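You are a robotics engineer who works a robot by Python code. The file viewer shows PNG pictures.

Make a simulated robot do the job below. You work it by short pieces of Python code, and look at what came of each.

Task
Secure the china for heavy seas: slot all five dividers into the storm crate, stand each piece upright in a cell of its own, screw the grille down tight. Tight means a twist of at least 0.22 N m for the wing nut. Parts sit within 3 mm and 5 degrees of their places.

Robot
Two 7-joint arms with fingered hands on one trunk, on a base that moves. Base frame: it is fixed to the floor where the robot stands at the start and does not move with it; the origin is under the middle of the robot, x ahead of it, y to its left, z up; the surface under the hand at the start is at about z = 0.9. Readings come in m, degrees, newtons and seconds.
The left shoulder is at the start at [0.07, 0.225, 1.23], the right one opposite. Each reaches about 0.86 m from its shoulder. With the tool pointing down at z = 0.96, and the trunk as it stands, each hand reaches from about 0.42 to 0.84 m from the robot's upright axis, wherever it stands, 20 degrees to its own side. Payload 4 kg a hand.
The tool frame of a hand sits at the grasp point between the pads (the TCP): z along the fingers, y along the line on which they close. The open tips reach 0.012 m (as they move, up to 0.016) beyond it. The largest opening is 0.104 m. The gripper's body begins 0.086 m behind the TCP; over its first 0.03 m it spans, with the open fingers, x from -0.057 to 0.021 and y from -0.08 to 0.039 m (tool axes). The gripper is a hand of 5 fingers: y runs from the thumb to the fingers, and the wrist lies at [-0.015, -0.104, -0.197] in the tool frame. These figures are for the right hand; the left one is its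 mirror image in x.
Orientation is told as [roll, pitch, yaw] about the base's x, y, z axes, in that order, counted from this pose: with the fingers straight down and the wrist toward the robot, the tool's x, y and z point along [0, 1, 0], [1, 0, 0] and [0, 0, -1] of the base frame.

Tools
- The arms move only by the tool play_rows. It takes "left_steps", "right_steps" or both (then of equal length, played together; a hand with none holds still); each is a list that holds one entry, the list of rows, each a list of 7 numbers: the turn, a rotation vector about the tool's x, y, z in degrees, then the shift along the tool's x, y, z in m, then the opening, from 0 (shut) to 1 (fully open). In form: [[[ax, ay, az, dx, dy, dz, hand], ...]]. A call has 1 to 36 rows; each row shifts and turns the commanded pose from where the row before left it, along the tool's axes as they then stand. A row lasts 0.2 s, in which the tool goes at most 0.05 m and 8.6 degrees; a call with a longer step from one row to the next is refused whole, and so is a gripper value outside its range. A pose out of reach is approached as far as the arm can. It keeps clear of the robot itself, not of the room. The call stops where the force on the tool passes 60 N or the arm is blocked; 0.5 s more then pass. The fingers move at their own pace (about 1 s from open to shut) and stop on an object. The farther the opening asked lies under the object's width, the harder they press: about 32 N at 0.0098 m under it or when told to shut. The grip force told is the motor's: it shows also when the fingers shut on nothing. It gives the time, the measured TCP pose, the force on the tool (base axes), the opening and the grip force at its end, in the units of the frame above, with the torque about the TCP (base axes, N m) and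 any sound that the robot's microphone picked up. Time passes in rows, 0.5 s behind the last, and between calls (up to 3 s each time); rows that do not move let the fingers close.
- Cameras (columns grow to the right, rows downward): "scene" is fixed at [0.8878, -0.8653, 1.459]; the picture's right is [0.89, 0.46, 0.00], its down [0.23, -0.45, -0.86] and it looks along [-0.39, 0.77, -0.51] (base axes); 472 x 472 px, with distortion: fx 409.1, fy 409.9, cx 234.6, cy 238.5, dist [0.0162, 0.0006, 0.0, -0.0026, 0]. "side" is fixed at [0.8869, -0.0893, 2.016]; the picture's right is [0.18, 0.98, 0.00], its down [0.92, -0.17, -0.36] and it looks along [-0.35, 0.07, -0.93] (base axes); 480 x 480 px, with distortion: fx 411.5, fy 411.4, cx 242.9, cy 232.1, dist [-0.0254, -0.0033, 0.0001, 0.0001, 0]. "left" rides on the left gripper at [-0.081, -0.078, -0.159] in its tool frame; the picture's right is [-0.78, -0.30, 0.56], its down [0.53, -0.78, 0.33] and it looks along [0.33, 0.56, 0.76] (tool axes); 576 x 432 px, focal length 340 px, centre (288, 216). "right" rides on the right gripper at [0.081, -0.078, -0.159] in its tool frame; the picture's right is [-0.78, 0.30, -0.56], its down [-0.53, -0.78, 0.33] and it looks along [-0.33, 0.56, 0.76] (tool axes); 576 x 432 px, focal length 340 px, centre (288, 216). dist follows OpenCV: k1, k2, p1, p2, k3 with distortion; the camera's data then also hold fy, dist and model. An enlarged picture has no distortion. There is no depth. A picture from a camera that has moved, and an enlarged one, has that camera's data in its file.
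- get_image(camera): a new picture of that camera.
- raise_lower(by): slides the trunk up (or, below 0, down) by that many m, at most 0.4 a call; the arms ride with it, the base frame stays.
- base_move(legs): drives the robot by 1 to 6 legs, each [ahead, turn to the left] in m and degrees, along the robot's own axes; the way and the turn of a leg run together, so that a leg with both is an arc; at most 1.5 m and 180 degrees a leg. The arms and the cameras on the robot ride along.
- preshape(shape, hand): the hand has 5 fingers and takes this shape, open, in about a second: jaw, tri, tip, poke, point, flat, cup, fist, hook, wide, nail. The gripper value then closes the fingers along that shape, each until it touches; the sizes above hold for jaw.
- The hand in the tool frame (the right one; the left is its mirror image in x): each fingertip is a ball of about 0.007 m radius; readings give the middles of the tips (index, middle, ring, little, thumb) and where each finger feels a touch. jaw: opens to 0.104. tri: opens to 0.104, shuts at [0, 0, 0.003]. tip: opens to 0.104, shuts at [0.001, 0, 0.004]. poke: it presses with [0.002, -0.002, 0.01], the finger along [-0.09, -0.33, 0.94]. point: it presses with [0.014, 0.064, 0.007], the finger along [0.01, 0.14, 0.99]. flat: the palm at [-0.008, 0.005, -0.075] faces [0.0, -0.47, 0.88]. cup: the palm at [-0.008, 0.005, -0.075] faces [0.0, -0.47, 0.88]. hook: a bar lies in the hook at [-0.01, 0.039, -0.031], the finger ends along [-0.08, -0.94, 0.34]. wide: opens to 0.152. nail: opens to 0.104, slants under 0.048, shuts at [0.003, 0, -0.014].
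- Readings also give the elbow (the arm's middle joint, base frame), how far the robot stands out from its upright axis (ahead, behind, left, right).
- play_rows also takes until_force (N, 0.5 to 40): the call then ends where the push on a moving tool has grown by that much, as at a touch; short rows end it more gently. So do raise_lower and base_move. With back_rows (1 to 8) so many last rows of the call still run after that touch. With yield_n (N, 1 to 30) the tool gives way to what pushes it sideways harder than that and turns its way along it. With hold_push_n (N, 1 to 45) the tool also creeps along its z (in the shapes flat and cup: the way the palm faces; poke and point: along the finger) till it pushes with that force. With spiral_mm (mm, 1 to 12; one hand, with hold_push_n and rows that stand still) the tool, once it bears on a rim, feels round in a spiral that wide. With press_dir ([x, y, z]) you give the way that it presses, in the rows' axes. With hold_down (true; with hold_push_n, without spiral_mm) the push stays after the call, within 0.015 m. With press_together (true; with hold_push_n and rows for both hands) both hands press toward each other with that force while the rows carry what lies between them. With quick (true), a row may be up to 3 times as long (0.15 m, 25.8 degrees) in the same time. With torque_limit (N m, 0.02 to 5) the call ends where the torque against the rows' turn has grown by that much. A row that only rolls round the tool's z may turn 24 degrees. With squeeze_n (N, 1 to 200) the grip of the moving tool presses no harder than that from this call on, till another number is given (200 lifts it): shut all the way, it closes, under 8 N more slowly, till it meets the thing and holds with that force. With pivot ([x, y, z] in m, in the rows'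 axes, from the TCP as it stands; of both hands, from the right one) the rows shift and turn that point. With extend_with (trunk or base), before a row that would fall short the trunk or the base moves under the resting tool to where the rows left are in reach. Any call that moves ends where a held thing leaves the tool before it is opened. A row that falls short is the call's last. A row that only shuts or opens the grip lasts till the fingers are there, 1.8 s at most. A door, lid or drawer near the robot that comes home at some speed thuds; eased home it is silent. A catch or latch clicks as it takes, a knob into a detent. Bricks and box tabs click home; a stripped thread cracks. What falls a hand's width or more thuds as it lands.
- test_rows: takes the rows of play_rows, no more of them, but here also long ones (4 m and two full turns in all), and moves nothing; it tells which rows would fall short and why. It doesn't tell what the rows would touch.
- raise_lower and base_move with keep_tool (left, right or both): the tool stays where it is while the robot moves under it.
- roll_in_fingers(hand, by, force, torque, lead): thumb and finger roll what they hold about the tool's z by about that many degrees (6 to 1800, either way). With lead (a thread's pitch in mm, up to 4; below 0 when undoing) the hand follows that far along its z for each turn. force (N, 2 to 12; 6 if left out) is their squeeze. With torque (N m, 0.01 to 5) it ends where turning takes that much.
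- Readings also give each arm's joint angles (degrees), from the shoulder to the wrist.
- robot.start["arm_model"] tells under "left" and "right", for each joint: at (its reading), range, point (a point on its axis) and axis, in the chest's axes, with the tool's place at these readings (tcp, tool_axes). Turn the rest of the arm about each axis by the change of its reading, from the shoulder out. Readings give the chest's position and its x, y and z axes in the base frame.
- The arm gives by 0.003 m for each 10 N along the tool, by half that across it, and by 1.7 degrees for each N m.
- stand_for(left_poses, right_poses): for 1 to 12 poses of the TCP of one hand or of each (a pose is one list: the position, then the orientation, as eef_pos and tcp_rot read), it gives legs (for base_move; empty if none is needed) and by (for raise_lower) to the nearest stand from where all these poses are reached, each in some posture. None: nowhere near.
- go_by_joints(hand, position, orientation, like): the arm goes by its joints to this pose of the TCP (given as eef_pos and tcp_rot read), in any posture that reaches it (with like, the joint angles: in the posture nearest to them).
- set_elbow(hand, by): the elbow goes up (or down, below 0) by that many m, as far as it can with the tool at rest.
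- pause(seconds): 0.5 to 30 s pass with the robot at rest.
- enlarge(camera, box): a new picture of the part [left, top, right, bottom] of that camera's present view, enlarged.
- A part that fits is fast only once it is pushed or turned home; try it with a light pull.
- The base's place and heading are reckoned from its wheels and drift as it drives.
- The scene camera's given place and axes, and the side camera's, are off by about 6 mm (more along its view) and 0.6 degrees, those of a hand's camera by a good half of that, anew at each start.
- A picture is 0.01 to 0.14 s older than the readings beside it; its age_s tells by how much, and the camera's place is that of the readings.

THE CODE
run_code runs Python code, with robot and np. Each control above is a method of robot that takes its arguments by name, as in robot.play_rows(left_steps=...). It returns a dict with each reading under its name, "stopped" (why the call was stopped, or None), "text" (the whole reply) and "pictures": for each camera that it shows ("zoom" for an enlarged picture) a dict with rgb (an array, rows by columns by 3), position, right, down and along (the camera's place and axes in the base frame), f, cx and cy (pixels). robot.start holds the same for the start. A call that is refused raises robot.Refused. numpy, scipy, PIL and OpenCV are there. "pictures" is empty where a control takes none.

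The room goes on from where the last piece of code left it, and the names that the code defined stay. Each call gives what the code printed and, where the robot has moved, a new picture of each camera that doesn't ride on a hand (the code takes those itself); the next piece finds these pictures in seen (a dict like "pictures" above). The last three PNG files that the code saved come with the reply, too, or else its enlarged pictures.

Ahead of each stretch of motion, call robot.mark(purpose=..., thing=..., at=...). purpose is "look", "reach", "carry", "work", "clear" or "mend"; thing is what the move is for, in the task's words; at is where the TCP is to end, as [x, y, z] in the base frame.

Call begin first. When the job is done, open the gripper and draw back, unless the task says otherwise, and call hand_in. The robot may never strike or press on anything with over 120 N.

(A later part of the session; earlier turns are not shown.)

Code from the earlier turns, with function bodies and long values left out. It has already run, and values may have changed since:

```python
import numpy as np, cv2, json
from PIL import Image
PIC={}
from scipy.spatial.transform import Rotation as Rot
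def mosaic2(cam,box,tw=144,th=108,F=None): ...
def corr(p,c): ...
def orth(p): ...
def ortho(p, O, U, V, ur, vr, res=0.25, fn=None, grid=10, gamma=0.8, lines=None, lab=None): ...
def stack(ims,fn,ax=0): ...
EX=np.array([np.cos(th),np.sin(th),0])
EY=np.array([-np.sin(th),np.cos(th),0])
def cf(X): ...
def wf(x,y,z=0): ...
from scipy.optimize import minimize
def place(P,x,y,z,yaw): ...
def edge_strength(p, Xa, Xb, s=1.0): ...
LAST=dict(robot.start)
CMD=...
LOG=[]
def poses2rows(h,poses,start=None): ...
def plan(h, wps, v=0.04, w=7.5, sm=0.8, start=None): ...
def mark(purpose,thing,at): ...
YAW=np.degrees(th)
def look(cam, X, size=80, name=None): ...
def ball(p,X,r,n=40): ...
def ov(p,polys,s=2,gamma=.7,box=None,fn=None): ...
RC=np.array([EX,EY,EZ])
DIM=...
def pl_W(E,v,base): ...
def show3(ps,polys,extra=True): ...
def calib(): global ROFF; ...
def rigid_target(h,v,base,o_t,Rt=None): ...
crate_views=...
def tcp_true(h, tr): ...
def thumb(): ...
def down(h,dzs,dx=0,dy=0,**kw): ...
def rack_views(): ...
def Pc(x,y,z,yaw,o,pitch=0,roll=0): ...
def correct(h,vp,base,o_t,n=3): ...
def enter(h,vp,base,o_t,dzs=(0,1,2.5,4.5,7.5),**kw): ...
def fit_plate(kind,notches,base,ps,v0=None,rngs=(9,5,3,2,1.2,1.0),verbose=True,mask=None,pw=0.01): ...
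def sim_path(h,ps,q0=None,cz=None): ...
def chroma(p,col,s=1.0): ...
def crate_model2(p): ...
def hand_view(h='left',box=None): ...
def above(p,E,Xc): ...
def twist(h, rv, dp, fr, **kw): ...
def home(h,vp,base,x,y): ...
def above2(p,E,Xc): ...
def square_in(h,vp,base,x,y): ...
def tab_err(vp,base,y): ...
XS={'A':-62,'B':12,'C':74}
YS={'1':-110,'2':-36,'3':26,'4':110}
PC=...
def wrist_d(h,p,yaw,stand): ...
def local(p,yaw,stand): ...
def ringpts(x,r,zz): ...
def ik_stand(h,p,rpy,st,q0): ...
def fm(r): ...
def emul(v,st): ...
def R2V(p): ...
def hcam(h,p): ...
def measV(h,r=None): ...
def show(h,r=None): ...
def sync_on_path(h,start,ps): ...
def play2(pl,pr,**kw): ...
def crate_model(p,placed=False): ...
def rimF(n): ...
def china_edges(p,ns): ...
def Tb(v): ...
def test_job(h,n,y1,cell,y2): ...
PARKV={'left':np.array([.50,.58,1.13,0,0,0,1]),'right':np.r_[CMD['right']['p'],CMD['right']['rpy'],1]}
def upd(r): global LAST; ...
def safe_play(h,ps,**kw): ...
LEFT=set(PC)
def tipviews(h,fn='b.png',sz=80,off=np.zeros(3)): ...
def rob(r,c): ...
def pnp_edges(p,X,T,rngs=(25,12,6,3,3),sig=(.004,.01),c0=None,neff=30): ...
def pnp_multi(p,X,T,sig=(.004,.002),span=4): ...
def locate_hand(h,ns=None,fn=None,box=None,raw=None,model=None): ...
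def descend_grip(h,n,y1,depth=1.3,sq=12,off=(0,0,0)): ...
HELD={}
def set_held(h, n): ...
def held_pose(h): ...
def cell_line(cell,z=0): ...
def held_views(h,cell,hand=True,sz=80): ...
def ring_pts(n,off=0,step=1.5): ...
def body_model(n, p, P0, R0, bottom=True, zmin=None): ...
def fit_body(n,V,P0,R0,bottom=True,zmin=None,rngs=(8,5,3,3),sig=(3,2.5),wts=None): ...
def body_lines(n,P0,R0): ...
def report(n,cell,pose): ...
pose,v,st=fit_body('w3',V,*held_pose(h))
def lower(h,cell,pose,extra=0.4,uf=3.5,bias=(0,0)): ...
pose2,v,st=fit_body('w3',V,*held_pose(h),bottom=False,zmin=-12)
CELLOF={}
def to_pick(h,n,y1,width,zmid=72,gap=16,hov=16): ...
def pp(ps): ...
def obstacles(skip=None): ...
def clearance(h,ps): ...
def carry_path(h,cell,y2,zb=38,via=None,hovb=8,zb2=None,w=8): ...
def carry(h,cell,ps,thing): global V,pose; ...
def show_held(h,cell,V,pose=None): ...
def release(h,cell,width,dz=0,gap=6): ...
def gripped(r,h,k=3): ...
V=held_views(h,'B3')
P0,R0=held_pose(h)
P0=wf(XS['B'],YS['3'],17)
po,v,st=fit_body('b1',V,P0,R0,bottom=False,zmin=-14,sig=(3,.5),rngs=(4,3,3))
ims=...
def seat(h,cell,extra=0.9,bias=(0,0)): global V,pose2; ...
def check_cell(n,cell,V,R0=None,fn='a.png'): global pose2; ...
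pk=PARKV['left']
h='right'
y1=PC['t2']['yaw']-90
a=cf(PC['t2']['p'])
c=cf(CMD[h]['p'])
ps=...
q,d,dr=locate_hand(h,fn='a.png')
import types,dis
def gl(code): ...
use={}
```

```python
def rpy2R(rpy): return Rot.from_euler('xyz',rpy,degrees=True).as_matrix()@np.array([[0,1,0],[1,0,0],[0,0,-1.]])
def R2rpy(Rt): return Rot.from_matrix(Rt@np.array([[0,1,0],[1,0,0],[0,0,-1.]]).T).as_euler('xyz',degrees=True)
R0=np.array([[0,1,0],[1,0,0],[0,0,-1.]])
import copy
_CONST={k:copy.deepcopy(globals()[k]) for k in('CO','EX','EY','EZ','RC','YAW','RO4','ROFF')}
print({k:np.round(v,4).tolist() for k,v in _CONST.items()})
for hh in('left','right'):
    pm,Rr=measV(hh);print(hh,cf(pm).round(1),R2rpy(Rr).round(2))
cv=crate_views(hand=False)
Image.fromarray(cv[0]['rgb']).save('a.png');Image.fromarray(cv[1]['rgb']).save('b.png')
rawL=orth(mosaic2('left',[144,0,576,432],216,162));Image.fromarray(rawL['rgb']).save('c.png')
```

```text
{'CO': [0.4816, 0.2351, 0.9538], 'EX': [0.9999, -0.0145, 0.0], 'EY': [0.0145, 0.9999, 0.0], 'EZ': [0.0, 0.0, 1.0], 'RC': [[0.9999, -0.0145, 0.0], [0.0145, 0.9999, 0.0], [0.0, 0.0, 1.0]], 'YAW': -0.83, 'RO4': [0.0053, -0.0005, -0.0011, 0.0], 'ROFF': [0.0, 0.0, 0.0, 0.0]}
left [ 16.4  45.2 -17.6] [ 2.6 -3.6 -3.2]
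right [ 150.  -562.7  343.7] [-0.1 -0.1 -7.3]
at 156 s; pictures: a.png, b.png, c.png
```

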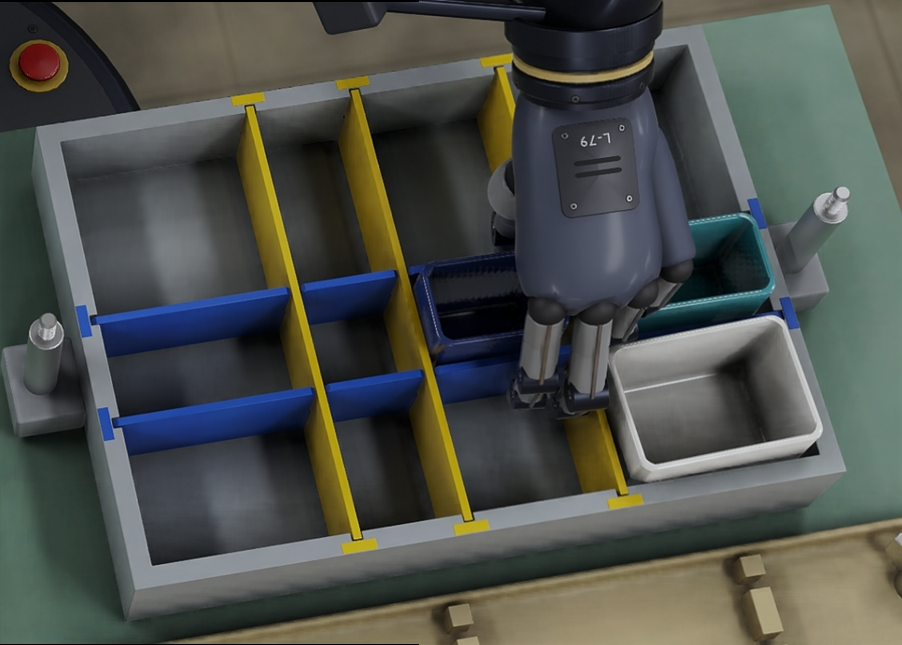

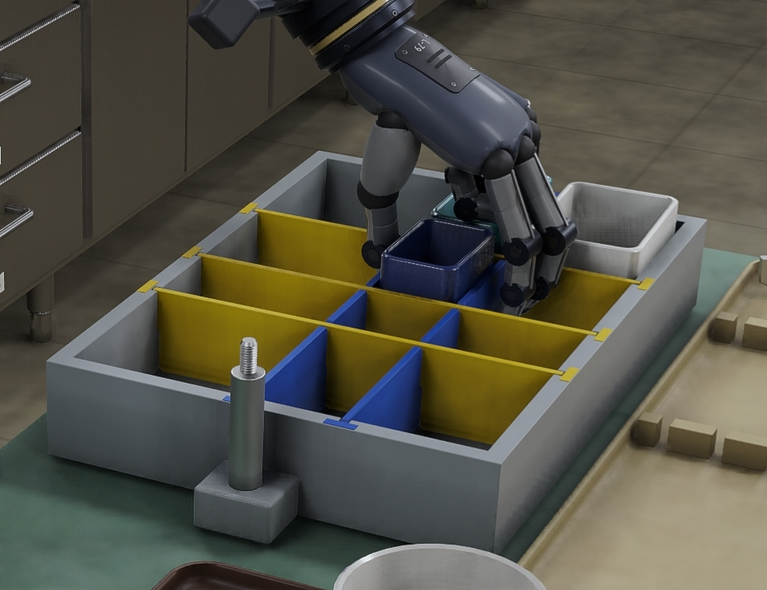

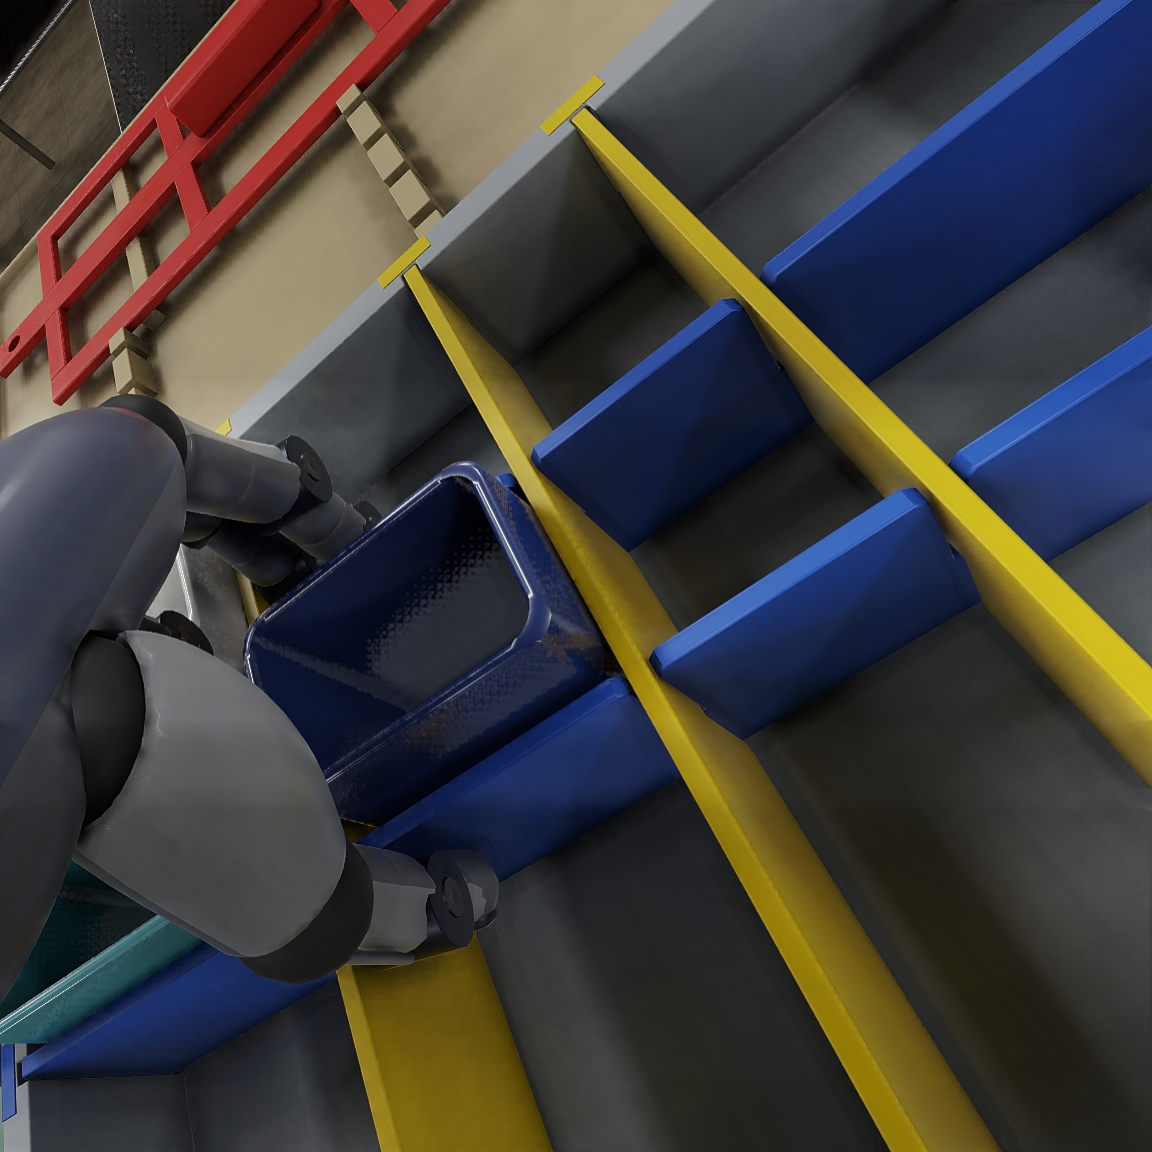

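```python
_poses2rows=poses2rows
def guard(h,rows,ps):
    # constants intact; rows, run from the measured pose with independent maths, must end at the intended pose
    for k,v in _CONST.items(): assert np.allclose(globals()[k],v),'constant changed: '+k
    Rt=Rot.from_euler('xyz',LAST[h+'_tcp_rot'],degrees=True).as_matrix()@np.array([[0,1,0],[1,0,0],[0,0,-1.]]);p=np.array(LAST[h+'_eef_pos'])+[.0053,-.0005,-.0011]
    for w,q in zip(rows,ps):
        p=p+Rt@np.array(w[3:6]);Rt=Rt@Rot.from_rotvec(np.radians(w[:3])).as_matrix()
        assert np.linalg.norm(p-q[:3])<.018,'rows go astray: %s %s'%(p,q[:3])
def play(h,poses,quiet=False,**kw):
    poses=np.asarray(poses,float)
    for i in range(0,len(poses),36):
        ps=poses[i:i+36];st=np.r_[CMD[h]['p'],CMD[h]['rpy'],CMD[h]['o']];rows=poses2rows(h,ps);guard(h,rows,ps)
        r=upd(robot.play_rows(**{h+'_steps':[rows]},**kw))
        CMD[h].update(p=ps[-1,:3].copy(),rpy=ps[-1,3:6].copy(),o=float(ps[-1,6]))
        if r['stopped']:
            sync_on_path(h,st,ps);break
    if not quiet:show(h,r)
    return r
for L_ in LOG[-4:]: print(L_['time'],L_['left_eef_pos'],L_['left_tcp_rot'],L_['left_ft_force'],L_['right_eef_pos'],L_['right_tcp_rot'])
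stop_=[L_ for L_ in LOG if L_.get('stopped') and '66 N' in L_['stopped']][-1]
pm=np.mean([measV('left',L_)[0] for L_ in LOG[-3:]],0);CMD['left'].update(p=pm,rpy=np.mean([L_['left_tcp_rot'] for L_ in LOG[-3:]],0),o=.5)
q=hcam('right',PIC['lastraw']);cc,st=pnp_multi(q,*china_edges(q,sorted(LEFT)));pa,Ra=tcp_true('right',corr(q,cc));print(cf(pa),R2rpy(Ra))
CMD['right'].update(p=pa,rpy=np.array([-.01,-.03,-7.07]))
print(CMD,cf(CMD['left']['p']))
h='left';c=np.r_[CMD[h]['p'],CMD[h]['rpy'],.68]
ps=np.array([c+np.r_[np.array(dd_)@RC/1000,0,0,0,0] for dd_ in[(-1.5,-1,1.5),(-3,-2,3),(-3.5,-3,4)]])
mark('mend','left hand off the dividers',ps[-1,:3]);r=play(h,ps);print(r['left_fingertips'])
```

```text
150.4 [0.4903, 0.2599, 0.9679] [0.1, 0.0, -0.6] [-1.0, -0.1, 0.3] [0.6233, -0.4392, 1.1385] [0.0, 0.0, -3.8]
152.3 [0.4967, 0.2794, 0.9384] [2.9, -4.4, -2.7] [-10.8, 5.6, 13.7] [0.6203, -0.4431, 1.1387] [0.1, -0.2, -3.9]
153.3 [0.4948, 0.2789, 0.9379] [2.4, -3.8, -2.9] [-11.4, 2.3, 12.1] [0.6189, -0.443, 1.1402] [-0.1, -0.2, -4.0]
156.4 [0.4934, 0.2805, 0.9373] [2.6, -3.6, -3.2] [-14.1, 2.4, 12.5] [0.6182, -0.3293, 1.2986] [-0.1, -0.1, -7.3]
[ 148.1096 -560.6244  340.696 ] [-0.1068 -0.2171 -7.2686]
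{'left': {'p': array([0.5002, 0.2791, 0.9368]), 'rpy': array([ 2.6333, -3.9333, -2.9333]), 'o': 0.5}, 'right': {'p': array([ 0.6216, -0.3277,  1.2945]), 'rpy': array([-0.01, -0.03, -7.07]), 'o': 0.5576923076923077}} [ 17.992   44.3538 -17.0361]
left t 157.4 cmd(crate) [ 14.5  41.4 -13. ] [ 2.63 -3.93 -2.93] dev [ 2.7  2.4 -3.2] [-0.4  0.5  0. ] F [-6.7, 3.4, 4.2] M [0.1, -0.11, -0.07] w 0.0684 grip 0.0 touch [None, None, [0.0286, 0.0167, -0.0285], None, [0.0002, -0.0302, 0.0038]]  [] []
[[-0.0094, 0.0421, 0.0038], [0.0093, 0.0428, 0.005], [0.0252, -0.0085, -0.0548], [0.0374, -0.0076, -0.0627], [-0.0001, -0.0371, 0.0033]]
at 157 s; pictures: scene, side
```

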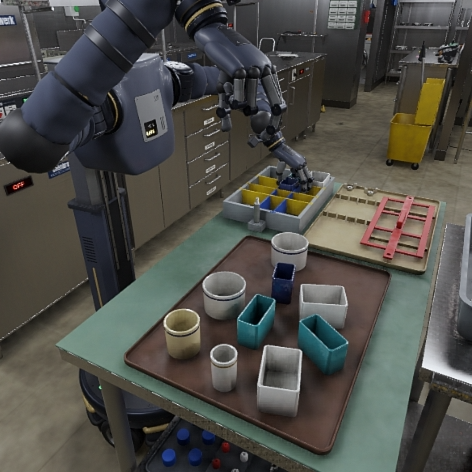

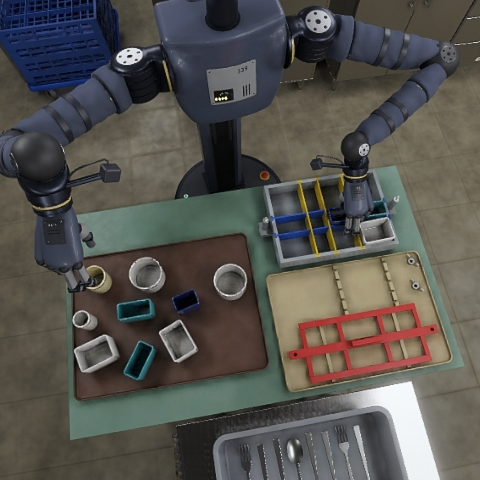

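```python
for L_ in LOG[-22:]: print(L_['time'],L_['left_width'],[np.round(np.array(t)*1000,1).tolist() for t in np.array(L_['left_fingertips'])[[0,1,4]]])
Xh=wf(15,50,5);pS=look('side',Xh,60);pC=look('scene',Xh,50);stack([ov(pS,[],1.6),ov(pC,[],1.6)],'a.png',1)
hv=hand_view('left');pa,Ra=tcp_true('left',hv);print(cf(pa),R2rpy(Ra));T_=pa+np.array(LAST['left_fingertips'])@Ra.T;print([cf(t).round(1) for t in T_]);print([cf(pa+Ra@t).round(1) for t in LAST['left_touch'] if t is not None])
ov(hv,[ball(hv,t,.007) for t in T_[[0,1,4]]],.85,fn='b.png');
```

```text
106.1 0.0805 [[-9.1, 47.1, 4.3], [9.4, 47.4, 3.8], [0.3, -48.3, 3.1]]
107.5 0.0805 [[-9.1, 47.1, 4.3], [9.4, 47.4, 3.8], [0.3, -48.3, 3.1]]
109.5 0.0573 [[-8.3, 35.6, 4.1], [8.8, 36.0, 4.4], [0.4, -36.9, 2.7]]
114.5 0.0575 [[-8.3, 35.6, 4.1], [8.8, 36.0, 4.4], [0.4, -36.9, 2.7]]
117.8 0.0575 [[-8.3, 35.6, 4.1], [8.8, 36.0, 4.4], [0.4, -36.9, 2.7]]
119.3 0.0713 [[-8.5, 41.8, 4.4], [8.7, 44.1, 4.0], [0.0, -42.7, 3.2]]
123.5 0.1003 [[-9.1, 57.3, 2.9], [8.0, 57.7, 4.6], [0.2, -58.2, 2.2]]
124.8 0.1003 [[-9.1, 57.3, 2.9], [8.0, 57.7, 4.6], [0.2, -58.2, 2.2]]
125.9 0.0817 [[-9.0, 48.7, 3.9], [7.4, 48.1, 3.7], [-0.6, -49.5, 3.3]]
130.6 0.0827 [[-8.7, 47.0, 3.9], [8.2, 48.1, 4.1], [0.0, -49.0, 3.2]]
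133.6 0.0822 [[-8.7, 47.0, 3.9], [8.2, 48.1, 4.1], [0.0, -49.0, 3.2]]
134.9 0.091 [[-8.5, 52.6, 4.2], [8.0, 52.6, 4.2], [-0.3, -53.9, 3.2]]
139.5 0.059 [[-9.4, 36.0, 4.0], [9.2, 36.5, 4.1], [0.4, -36.5, 2.9]]
140.9 0.059 [[-9.4, 36.0, 4.0], [9.2, 36.5, 4.1], [0.4, -36.5, 2.9]]
142.2 0.0386 [[-9.2, 25.3, 4.5], [9.9, 25.5, 3.4], [0.3, -28.9, 3.0]]
146.2 0.0364 [[-9.2, 25.3, 4.5], [9.9, 25.5, 3.4], [-0.1, -28.6, 2.9]]
149.2 0.0364 [[-9.2, 25.3, 4.5], [9.9, 25.5, 3.4], [-0.1, -28.6, 2.9]]
150.4 0.0481 [[-9.8, 30.5, 3.9], [9.8, 30.9, 3.8], [0.4, -31.2, 1.5]]
152.3 0.0584 [[-8.7, 33.2, 3.8], [8.3, 34.9, 4.5], [1.3, -39.4, 3.1]]
153.3 0.0545 [[-8.7, 33.2, 3.8], [9.2, 32.7, 4.2], [1.1, -37.5, 3.3]]
156.4 0.0516 [[-8.7, 33.2, 3.8], [9.2, 32.7, 4.2], [0.5, -36.6, 3.0]]
157.4 0.0684 [[-9.4, 42.1, 3.8], [9.3, 42.8, 5.0], [-0.1, -37.1, 3.3]]
hand cam corr [-1.5  1.5  1.5] [ 0.02 -0.04  0.03] (418, 0.69)
[ 14.205   44.9447 -15.8645] [ 2.1451 -3.3972 -2.8533]
[array([ 56.1,  34.2, -17.5]), array([ 57.5,  52.9, -18. ]), array([ 3.2, 68.5, 39.2]), array([ 4.1, 80.4, 47.6]), array([-22.6,  46.3, -21.4])]
[array([30.1, 71.9, 14.6]), array([-15.7,  46.3, -21.4])]
at 157 s; pictures: a.png, b.png
```

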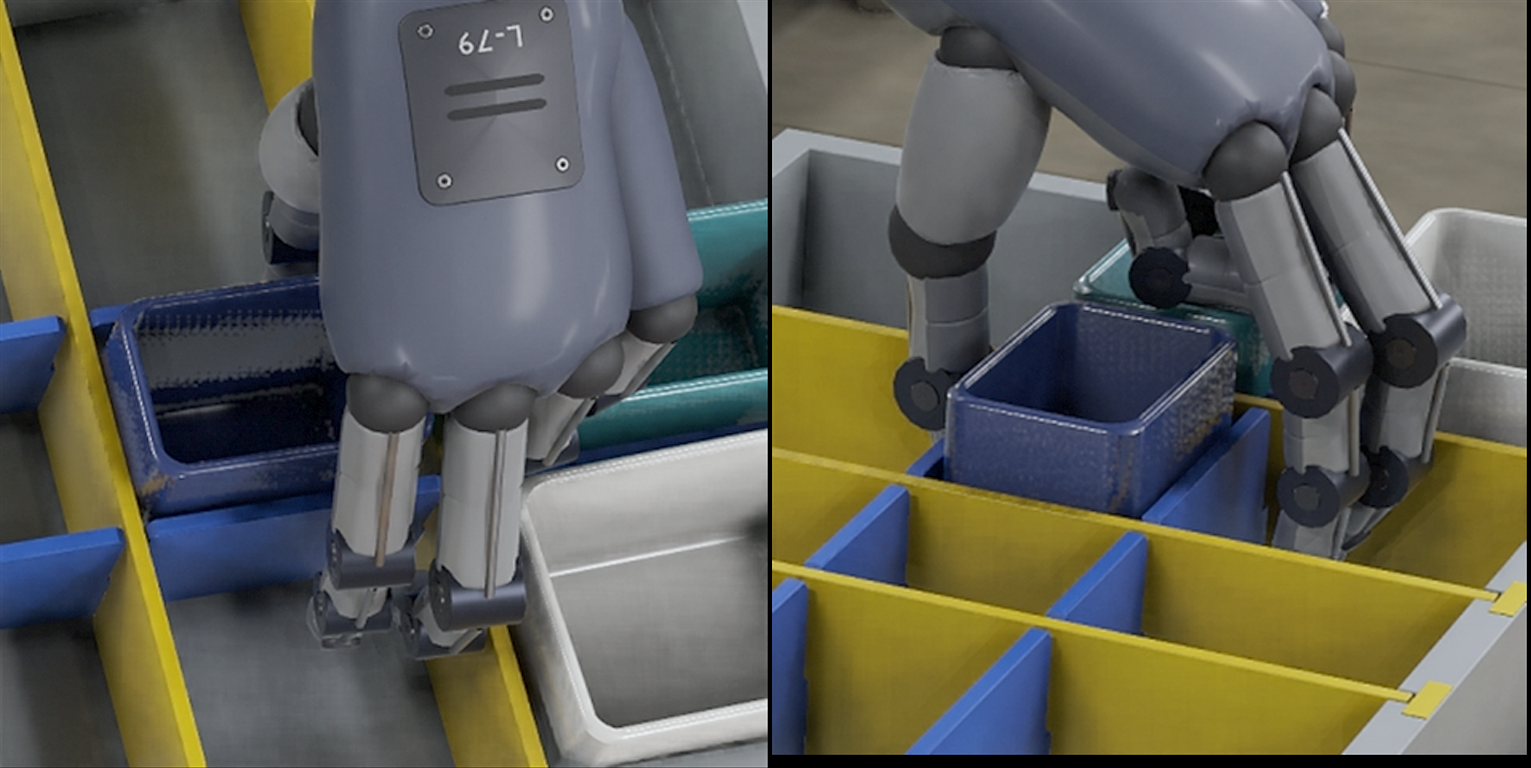

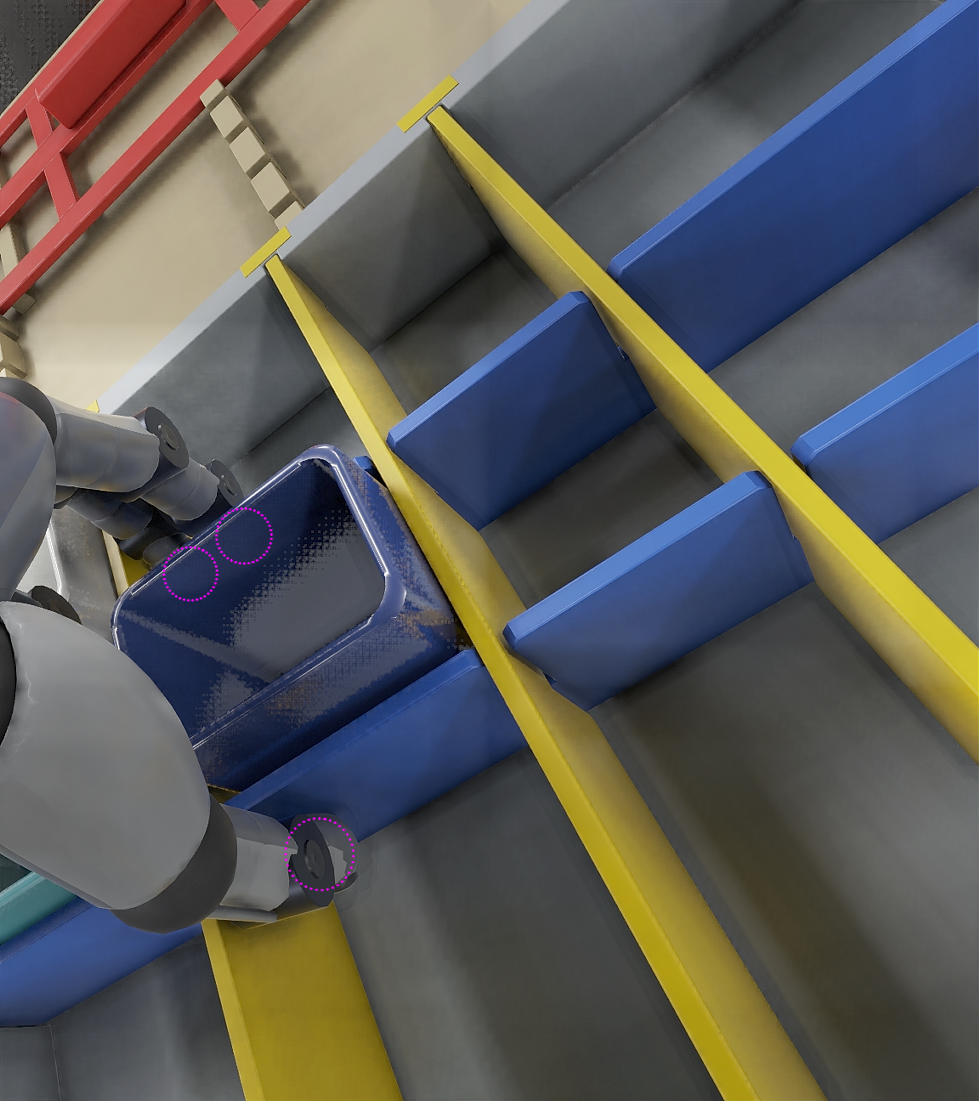

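```python
c=np.r_[CMD[h]['p'],CMD[h]['rpy'],.73]
ps=np.array([c+np.r_[np.array(dd_)@RC/1000,0,0,0,0] for dd_ in[(-2,0,1.5),(-3.5,0,3),(-4,0,4)]])
mark('mend','left hand off the dividers',ps[-1,:3]);r=play(h,ps);print(r['left_fingertips'])
```

```text
left t 158.3 cmd(crate) [10.5 41.4 -9. ] [ 2.63 -3.93 -2.93] dev [ 4.2 -0.  -4.2] [-0.9  0.6  0.1] F [-0.6, 0.9, 0.4] M [0.01, 0.0, 0.02] w 0.0761 grip 0.1 touch None  [] []
[[-0.0096, 0.0454, 0.0043], [0.009, 0.0451, 0.0037], [0.025, -0.0068, -0.0555], [0.0374, -0.0076, -0.0627], [-0.0009, -0.0426, 0.0045]]
at 158 s; pictures: scene, side
```

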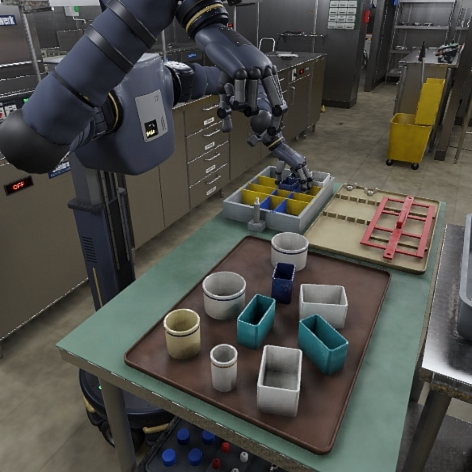

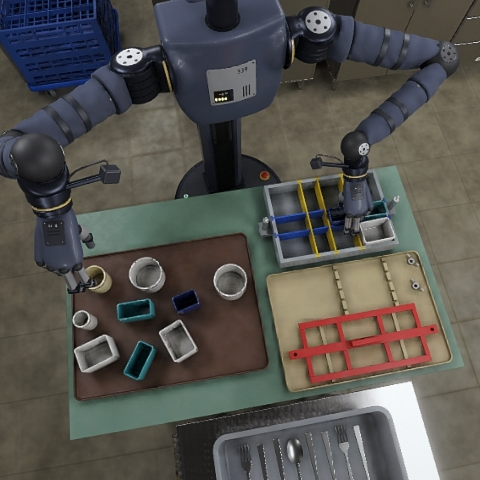

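```python
hv=hand_view('left');pa,Ra=tcp_true('left',hv);print(cf(pa),R2rpy(Ra))
CMD[h].update(p=pa,rpy=(R2rpy(Ra)+np.array(LAST['left_tcp_rot']))/2)
c=np.r_[CMD[h]['p'],CMD[h]['rpy'],CMD[h]['o']]
ps=np.array([c+np.r_[np.array(dd_)@RC/1000,0,0,0,0] for dd_ in[(0,-.5,3),(0,-1.5,10),(0,-2.5,20),(0,-3,32),(0,-3,44)]])
mark('mend','left hand out of the crate',PARKV['left'][:3]);r=play(h,ps,until_force=5)
if not r['stopped']:
    c=cf(CMD[h]['p']);pk=PARKV['left']
    ps=plan(h,[(wf(c[0],c[1]+5,c[2]+25),None,None,.025),(wf(c[0],c[1]+60,105),None,None,.035),(pk[:3],pk[3:6],None,.045)]);r=safe_play(h,ps)
    cv=crate_views(hand=False)
    for p_ in cv: cc,_,st=pnp_edges(p_,*crate_model2(p_),(6,3,3),(.002,.002));print((cc[:3]*1000).round(1),np.degrees(cc[3:]).round(2),st)
    ov(cv[0],[crate_model2(cv[0])[0]],1.3,fn='a.png');ov(cv[1],[crate_model2(cv[1])[0]],1.5,fn='b.png')
    ims=[]
    for n_,ce_ in CELLOF.items(): check_cell(n_,ce_,cv,fn='c.png');ims.append(np.array(Image.open('c.png')))
    stack(ims,'c.png',0)
```

```text
hand cam corr [-0.1 -1.5 -0.7] [-0.03  0.01  0.04] (263, 0.72)
[ 15.8599  38.9715 -15.1833] [ 1.7527 -3.3392 -2.8033]
left t 160.6 cmd(crate) [15.9 36.  28.8] [ 1.73 -3.37 -2.8 ] dev [-0.1  2.7  1.2] [-0. -0.  0.] F [-0.9, 0.2, -1.1] M [-0.01, -0.01, -0.01] w 0.0748 grip 0.0 touch None  [] []
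left t 163.3 cmd(crate) [ 13.4 345.2 176.2] [0. 0. 0.] dev [-1.4  3.5  1.3] [-0.2 -0.1 -0.1] F [0.0, 1.0, -0.2] M [0.0, 0.0, -0.04] w 0.0748 grip 0.1 touch None  [] []
[0.1 0.  0.1] [ 0. -0.  0.] (1208, 0.56)
[ 0.3 -0.2 -0. ] [0.01 0.   0.01] (1113, 0.5)
[(156, 196), (166, 188)] w3 C4 top off [0.7 1.4] z 13.9 bottom off [0.7 1.5] z -44.1 yaw off 0.56
[(138, 149), (120, 147)] t3 B4 top off [ 1.  -0.4] z 12.6 bottom off [ 0.8 -0.2] z -45.4 yaw off -0.23
[(85, 102), (82, 97)] b1 B3 top off [0.9 0.8] z 16.9 bottom off [0.9 1. ] z -45.1 yaw off -0.16
at 163 s; pictures: scene, side, a.png, b.png, c.png
```

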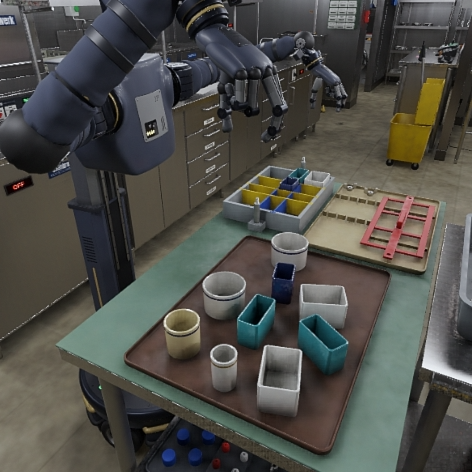

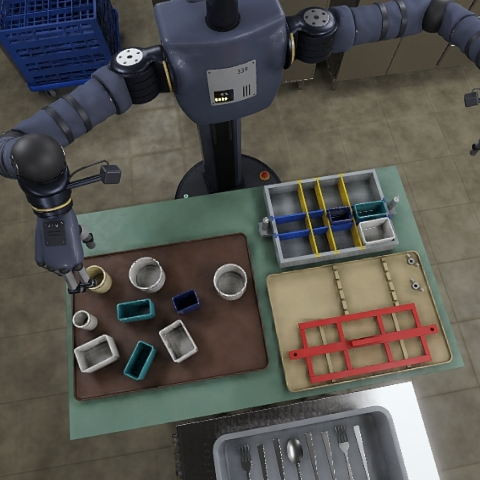

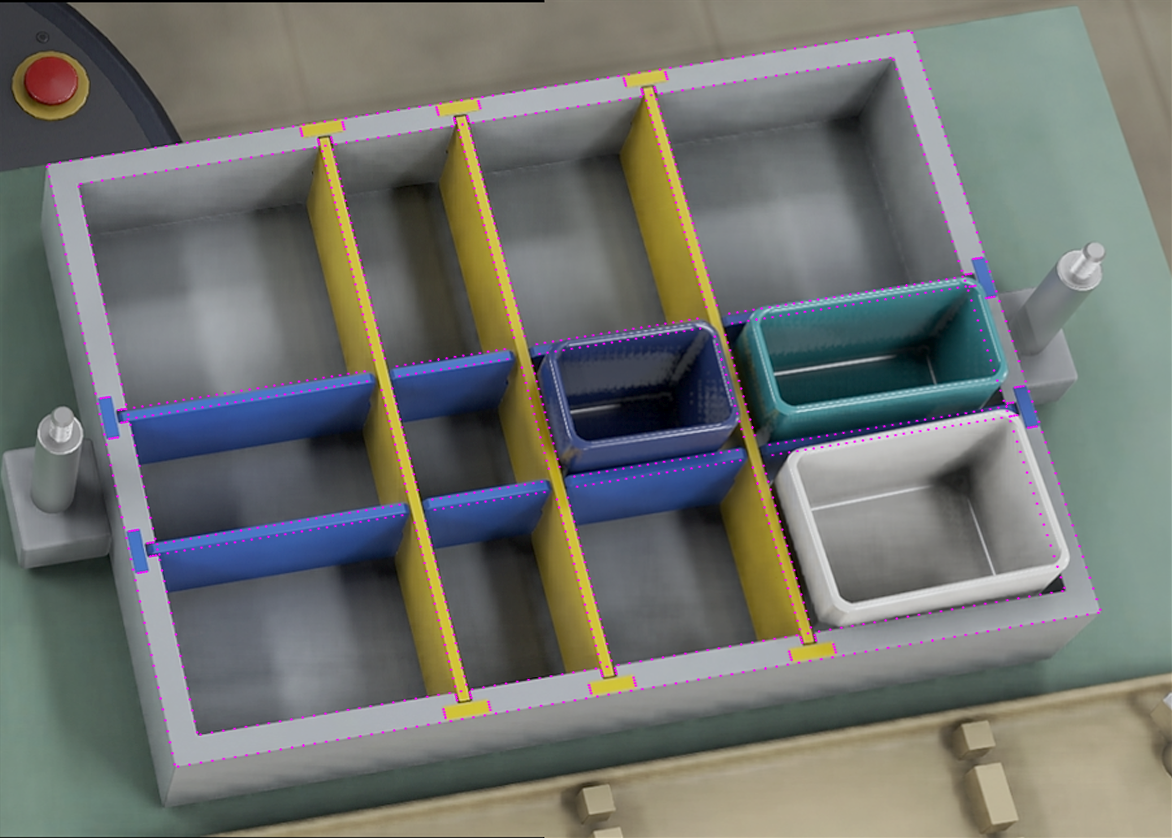

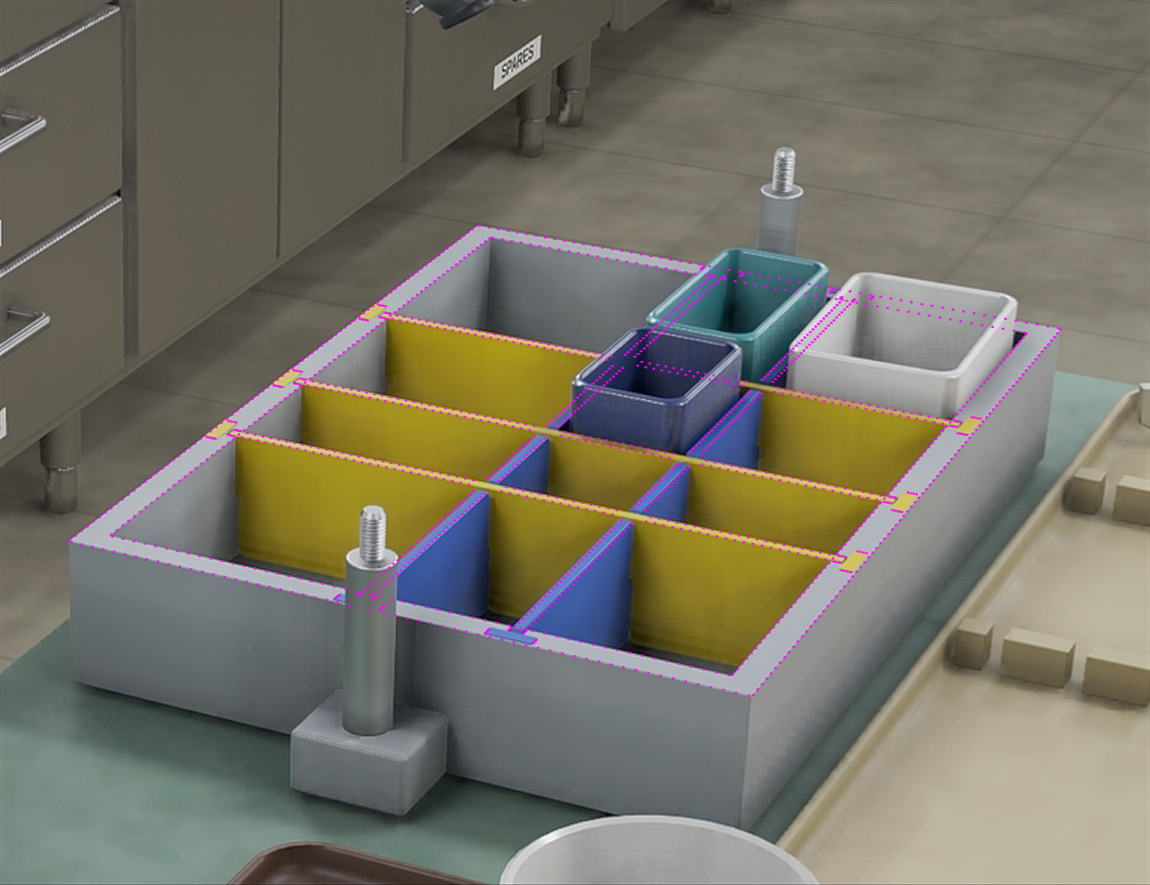

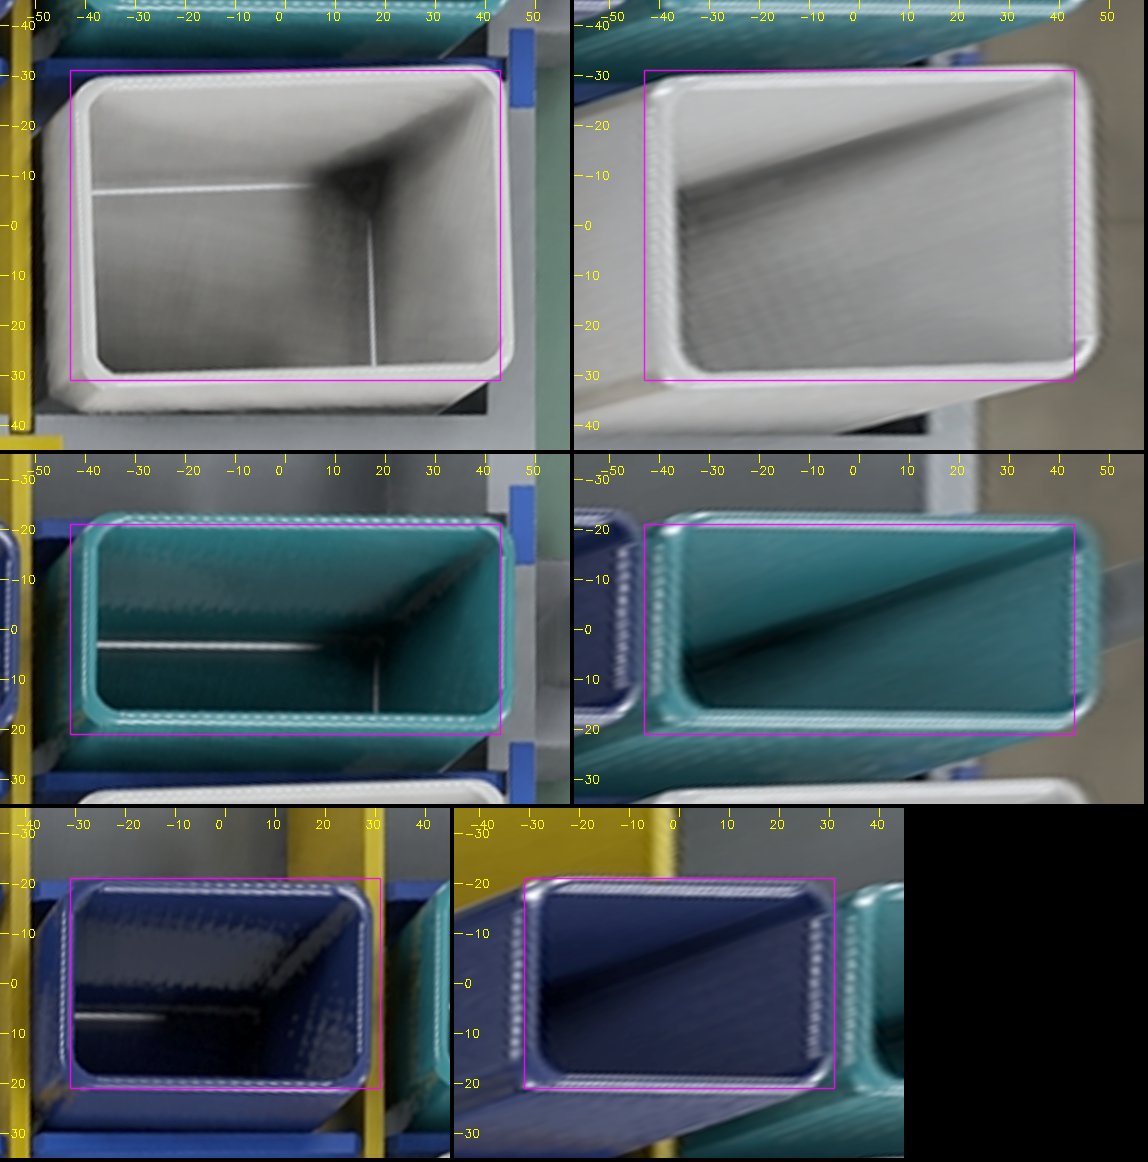

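```python
def cell_fit(n,cell,V,quiet=False):
    a,b,H=DIM[n];sx={'A':43,'B':21,'C':31}[cell[0]];sy={'1':43,'2':21,'3':31,'4':43}[cell[1]];y0=YAW+(0 if sx>=sy else 90);P0=wf(XS[cell[0]],YS[cell[1]],H-45-.3);rnd=a==b
    def sc(v,s):
        tot=0;Pv=P0+(v[0]*EX+v[1]*EY)/1000;yw=np.radians(y0+(0 if rnd else v[2]))
        for off in(0,3):
            P,N=ring_pts(n,off,2.5);Xa=place(P-N*.3,*Pv,yw);Xb=place(P+N*.3,*Pv,yw)
            for p in V:
                dd=((p['position']-Xa)*(Xb-Xa)).sum(1);w=(dd<0) if off==0 else (dd>0);tot+=(np.minimum(edge_strength(p,Xa,Xb,s),.2)*w).sum()
        return -tot
    g=sorted([(sc((x,y,t),2),x,y,t) for x in np.arange(-3.5,3.6,1) for y in np.arange(-3.5,3.6,1) for t in((0,) if rnd else(-3,-1.5,0,1.5,3))])
    v=np.array(g[0][1:],float);v=minimize(sc,v,args=(1.3,),method='Nelder-Mead',options=dict(initial_simplex=np.vstack([v,v+np.eye(3)*.5]),xatol=.03,fatol=1e-3)).x
    if not quiet: print(n,cell,'offset',v[:2].round(1),'=',round(float(np.hypot(*v[:2])),1),'yaw',0 if rnd else round(v[2],1))
    return v,P0,y0
def check_cell(n,cell,V,R0_=None,fn='a.png'):
    v,P0,y0=cell_fit(n,cell,V);sx={'A':43,'B':21,'C':31}[cell[0]];sy={'1':43,'2':21,'3':31,'4':43}[cell[1]]
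    P,_=ring_pts(n,0,1);X=(place(P,*(P0+(v[0]*EX+v[1]*EY)/1000),np.radians(y0+(0 if DIM[n][0]==DIM[n][1] else v[2])))-P0)@RC.T*1000;X=X[np.argsort(np.arctan2(X[:,1],X[:,0]))]
    im=stack([ortho(p,P0,EY,EX,(-sy-14,sy+14),(-sx-14,sx+14),.2,lines=[X[:,[1,0]]]) for p in V],fn,1);return v,im
stack([check_cell(n_,ce_,cv,fn=None)[1] for n_,ce_ in CELLOF.items()],'c.png',0);
```

```text
w3 C4 offset [0.2 2.4] = 2.4 yaw 2.2
t3 B4 offset [-1.9 -0.5] = 1.9 yaw -1.0
b1 B3 offset [ 0.4 -1.5] = 1.6 yaw -1.4
at 163 s; pictures: c.png
```

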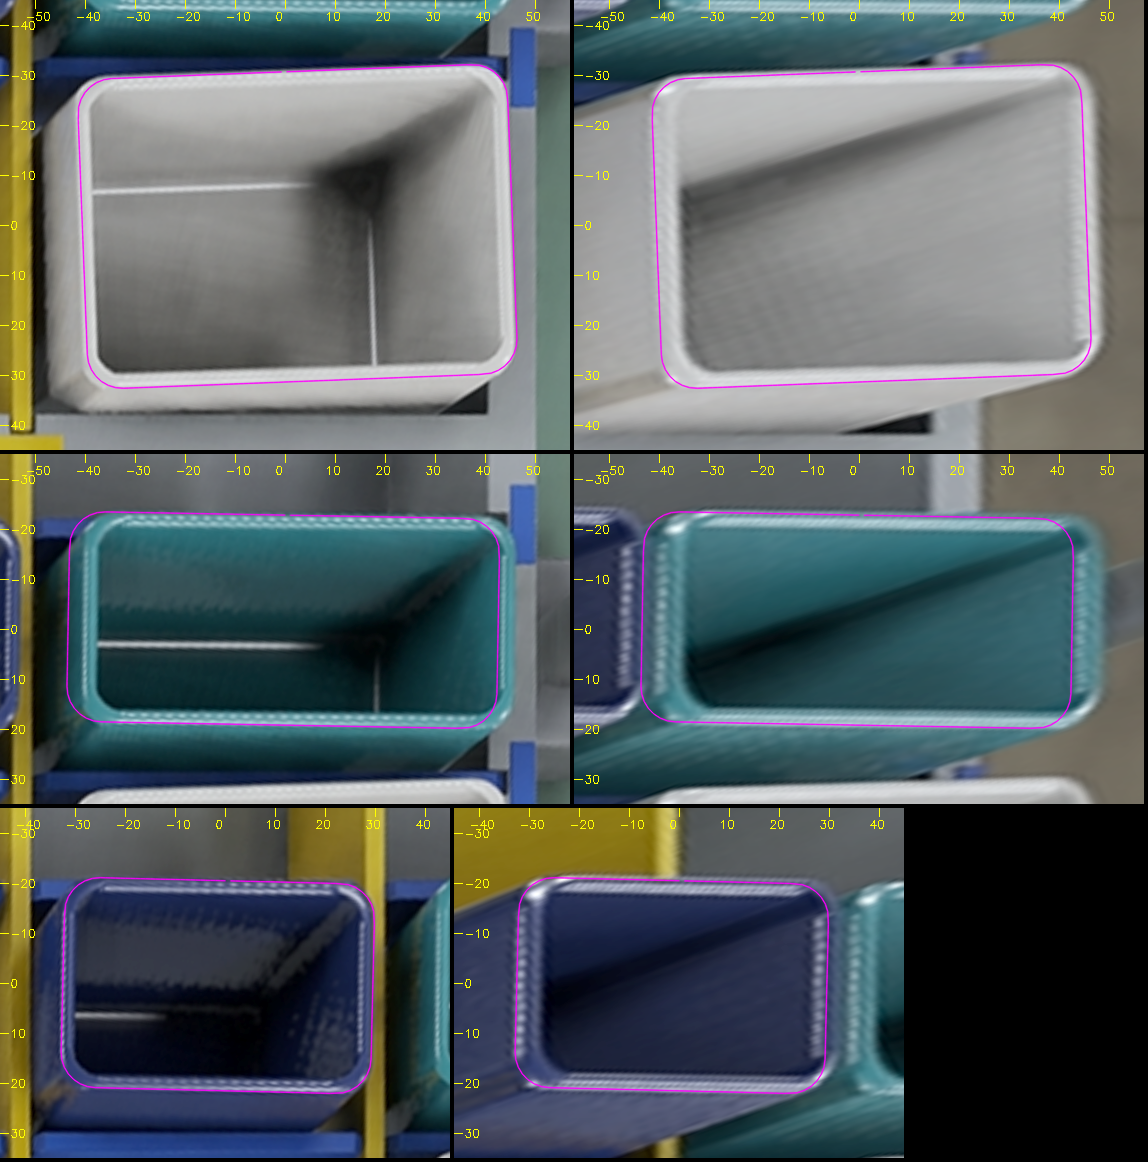

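```python
h='right';y1=PC['t2']['yaw']-90;a=cf(PC['t2']['p'])
ps=plan(h,[(wf(a[0]-3,a[1],a[2]+80),[0,0,y1],58/104,.042),(wf(a[0],a[1],a[2]+30),None,None,.025),(wf(a[0],a[1],a[2]+18),None,None,.012)]);pp(ps)
mark('reach','teal oblong dish',PC['t2']['p'])
r=safe_play(h,ps)
q,d,dr=locate_hand(h,fn='a.png');tipviews(h,off=d)
```

```text
[[ 148.9  -560.67  333.11   -0.01   -0.03   -6.88    0.56]
 [ 151.43 -560.84  308.75   -0.01   -0.03   -6.25    0.56]
 [ 155.32 -561.08  271.38   -0.01   -0.02   -5.3     0.56]
 [ 159.47 -561.35  231.56   -0.01   -0.02   -4.28    0.56]
 [ 163.61 -561.61  191.74   -0.     -0.01   -3.26    0.56]
 [ 167.75 -561.88  151.93   -0.     -0.01   -2.24    0.56]
 [ 171.65 -562.12  113.58   -0.     -0.     -1.32    0.56]
 [ 174.55 -562.26   81.1    -0.     -0.     -0.77    0.56]
 [ 176.25 -562.3    56.     -0.     -0.     -0.63    0.56]
 [ 177.1  -562.3    37.94    0.      0.     -0.62    0.56]
 [ 177.33 -562.3    28.88    0.      0.     -0.62    0.56]
 [ 177.34 -562.3    26.63    0.      0.     -0.62    0.56]]
right t 166.9 cmd(crate) [ 177.3 -562.3   26.6] [ 0.    0.   -0.62] dev [ 0.1 -2.1  1.1] [ 0.   0.1 -0.1] F [0.2, 0.7, 0.1] M [0.04, 0.0, 0.07] w 0.0581 grip 0.0 touch None  [] []
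locate (635, 0.5) cam corr [ 0.8 -0.4 -0.5] [-0.07  0.01  0.03] true-cmd [ 0.2 -1.   1.3] [0.01 0.   0.13]
at 167 s; pictures: scene, side, a.png, b.png
```

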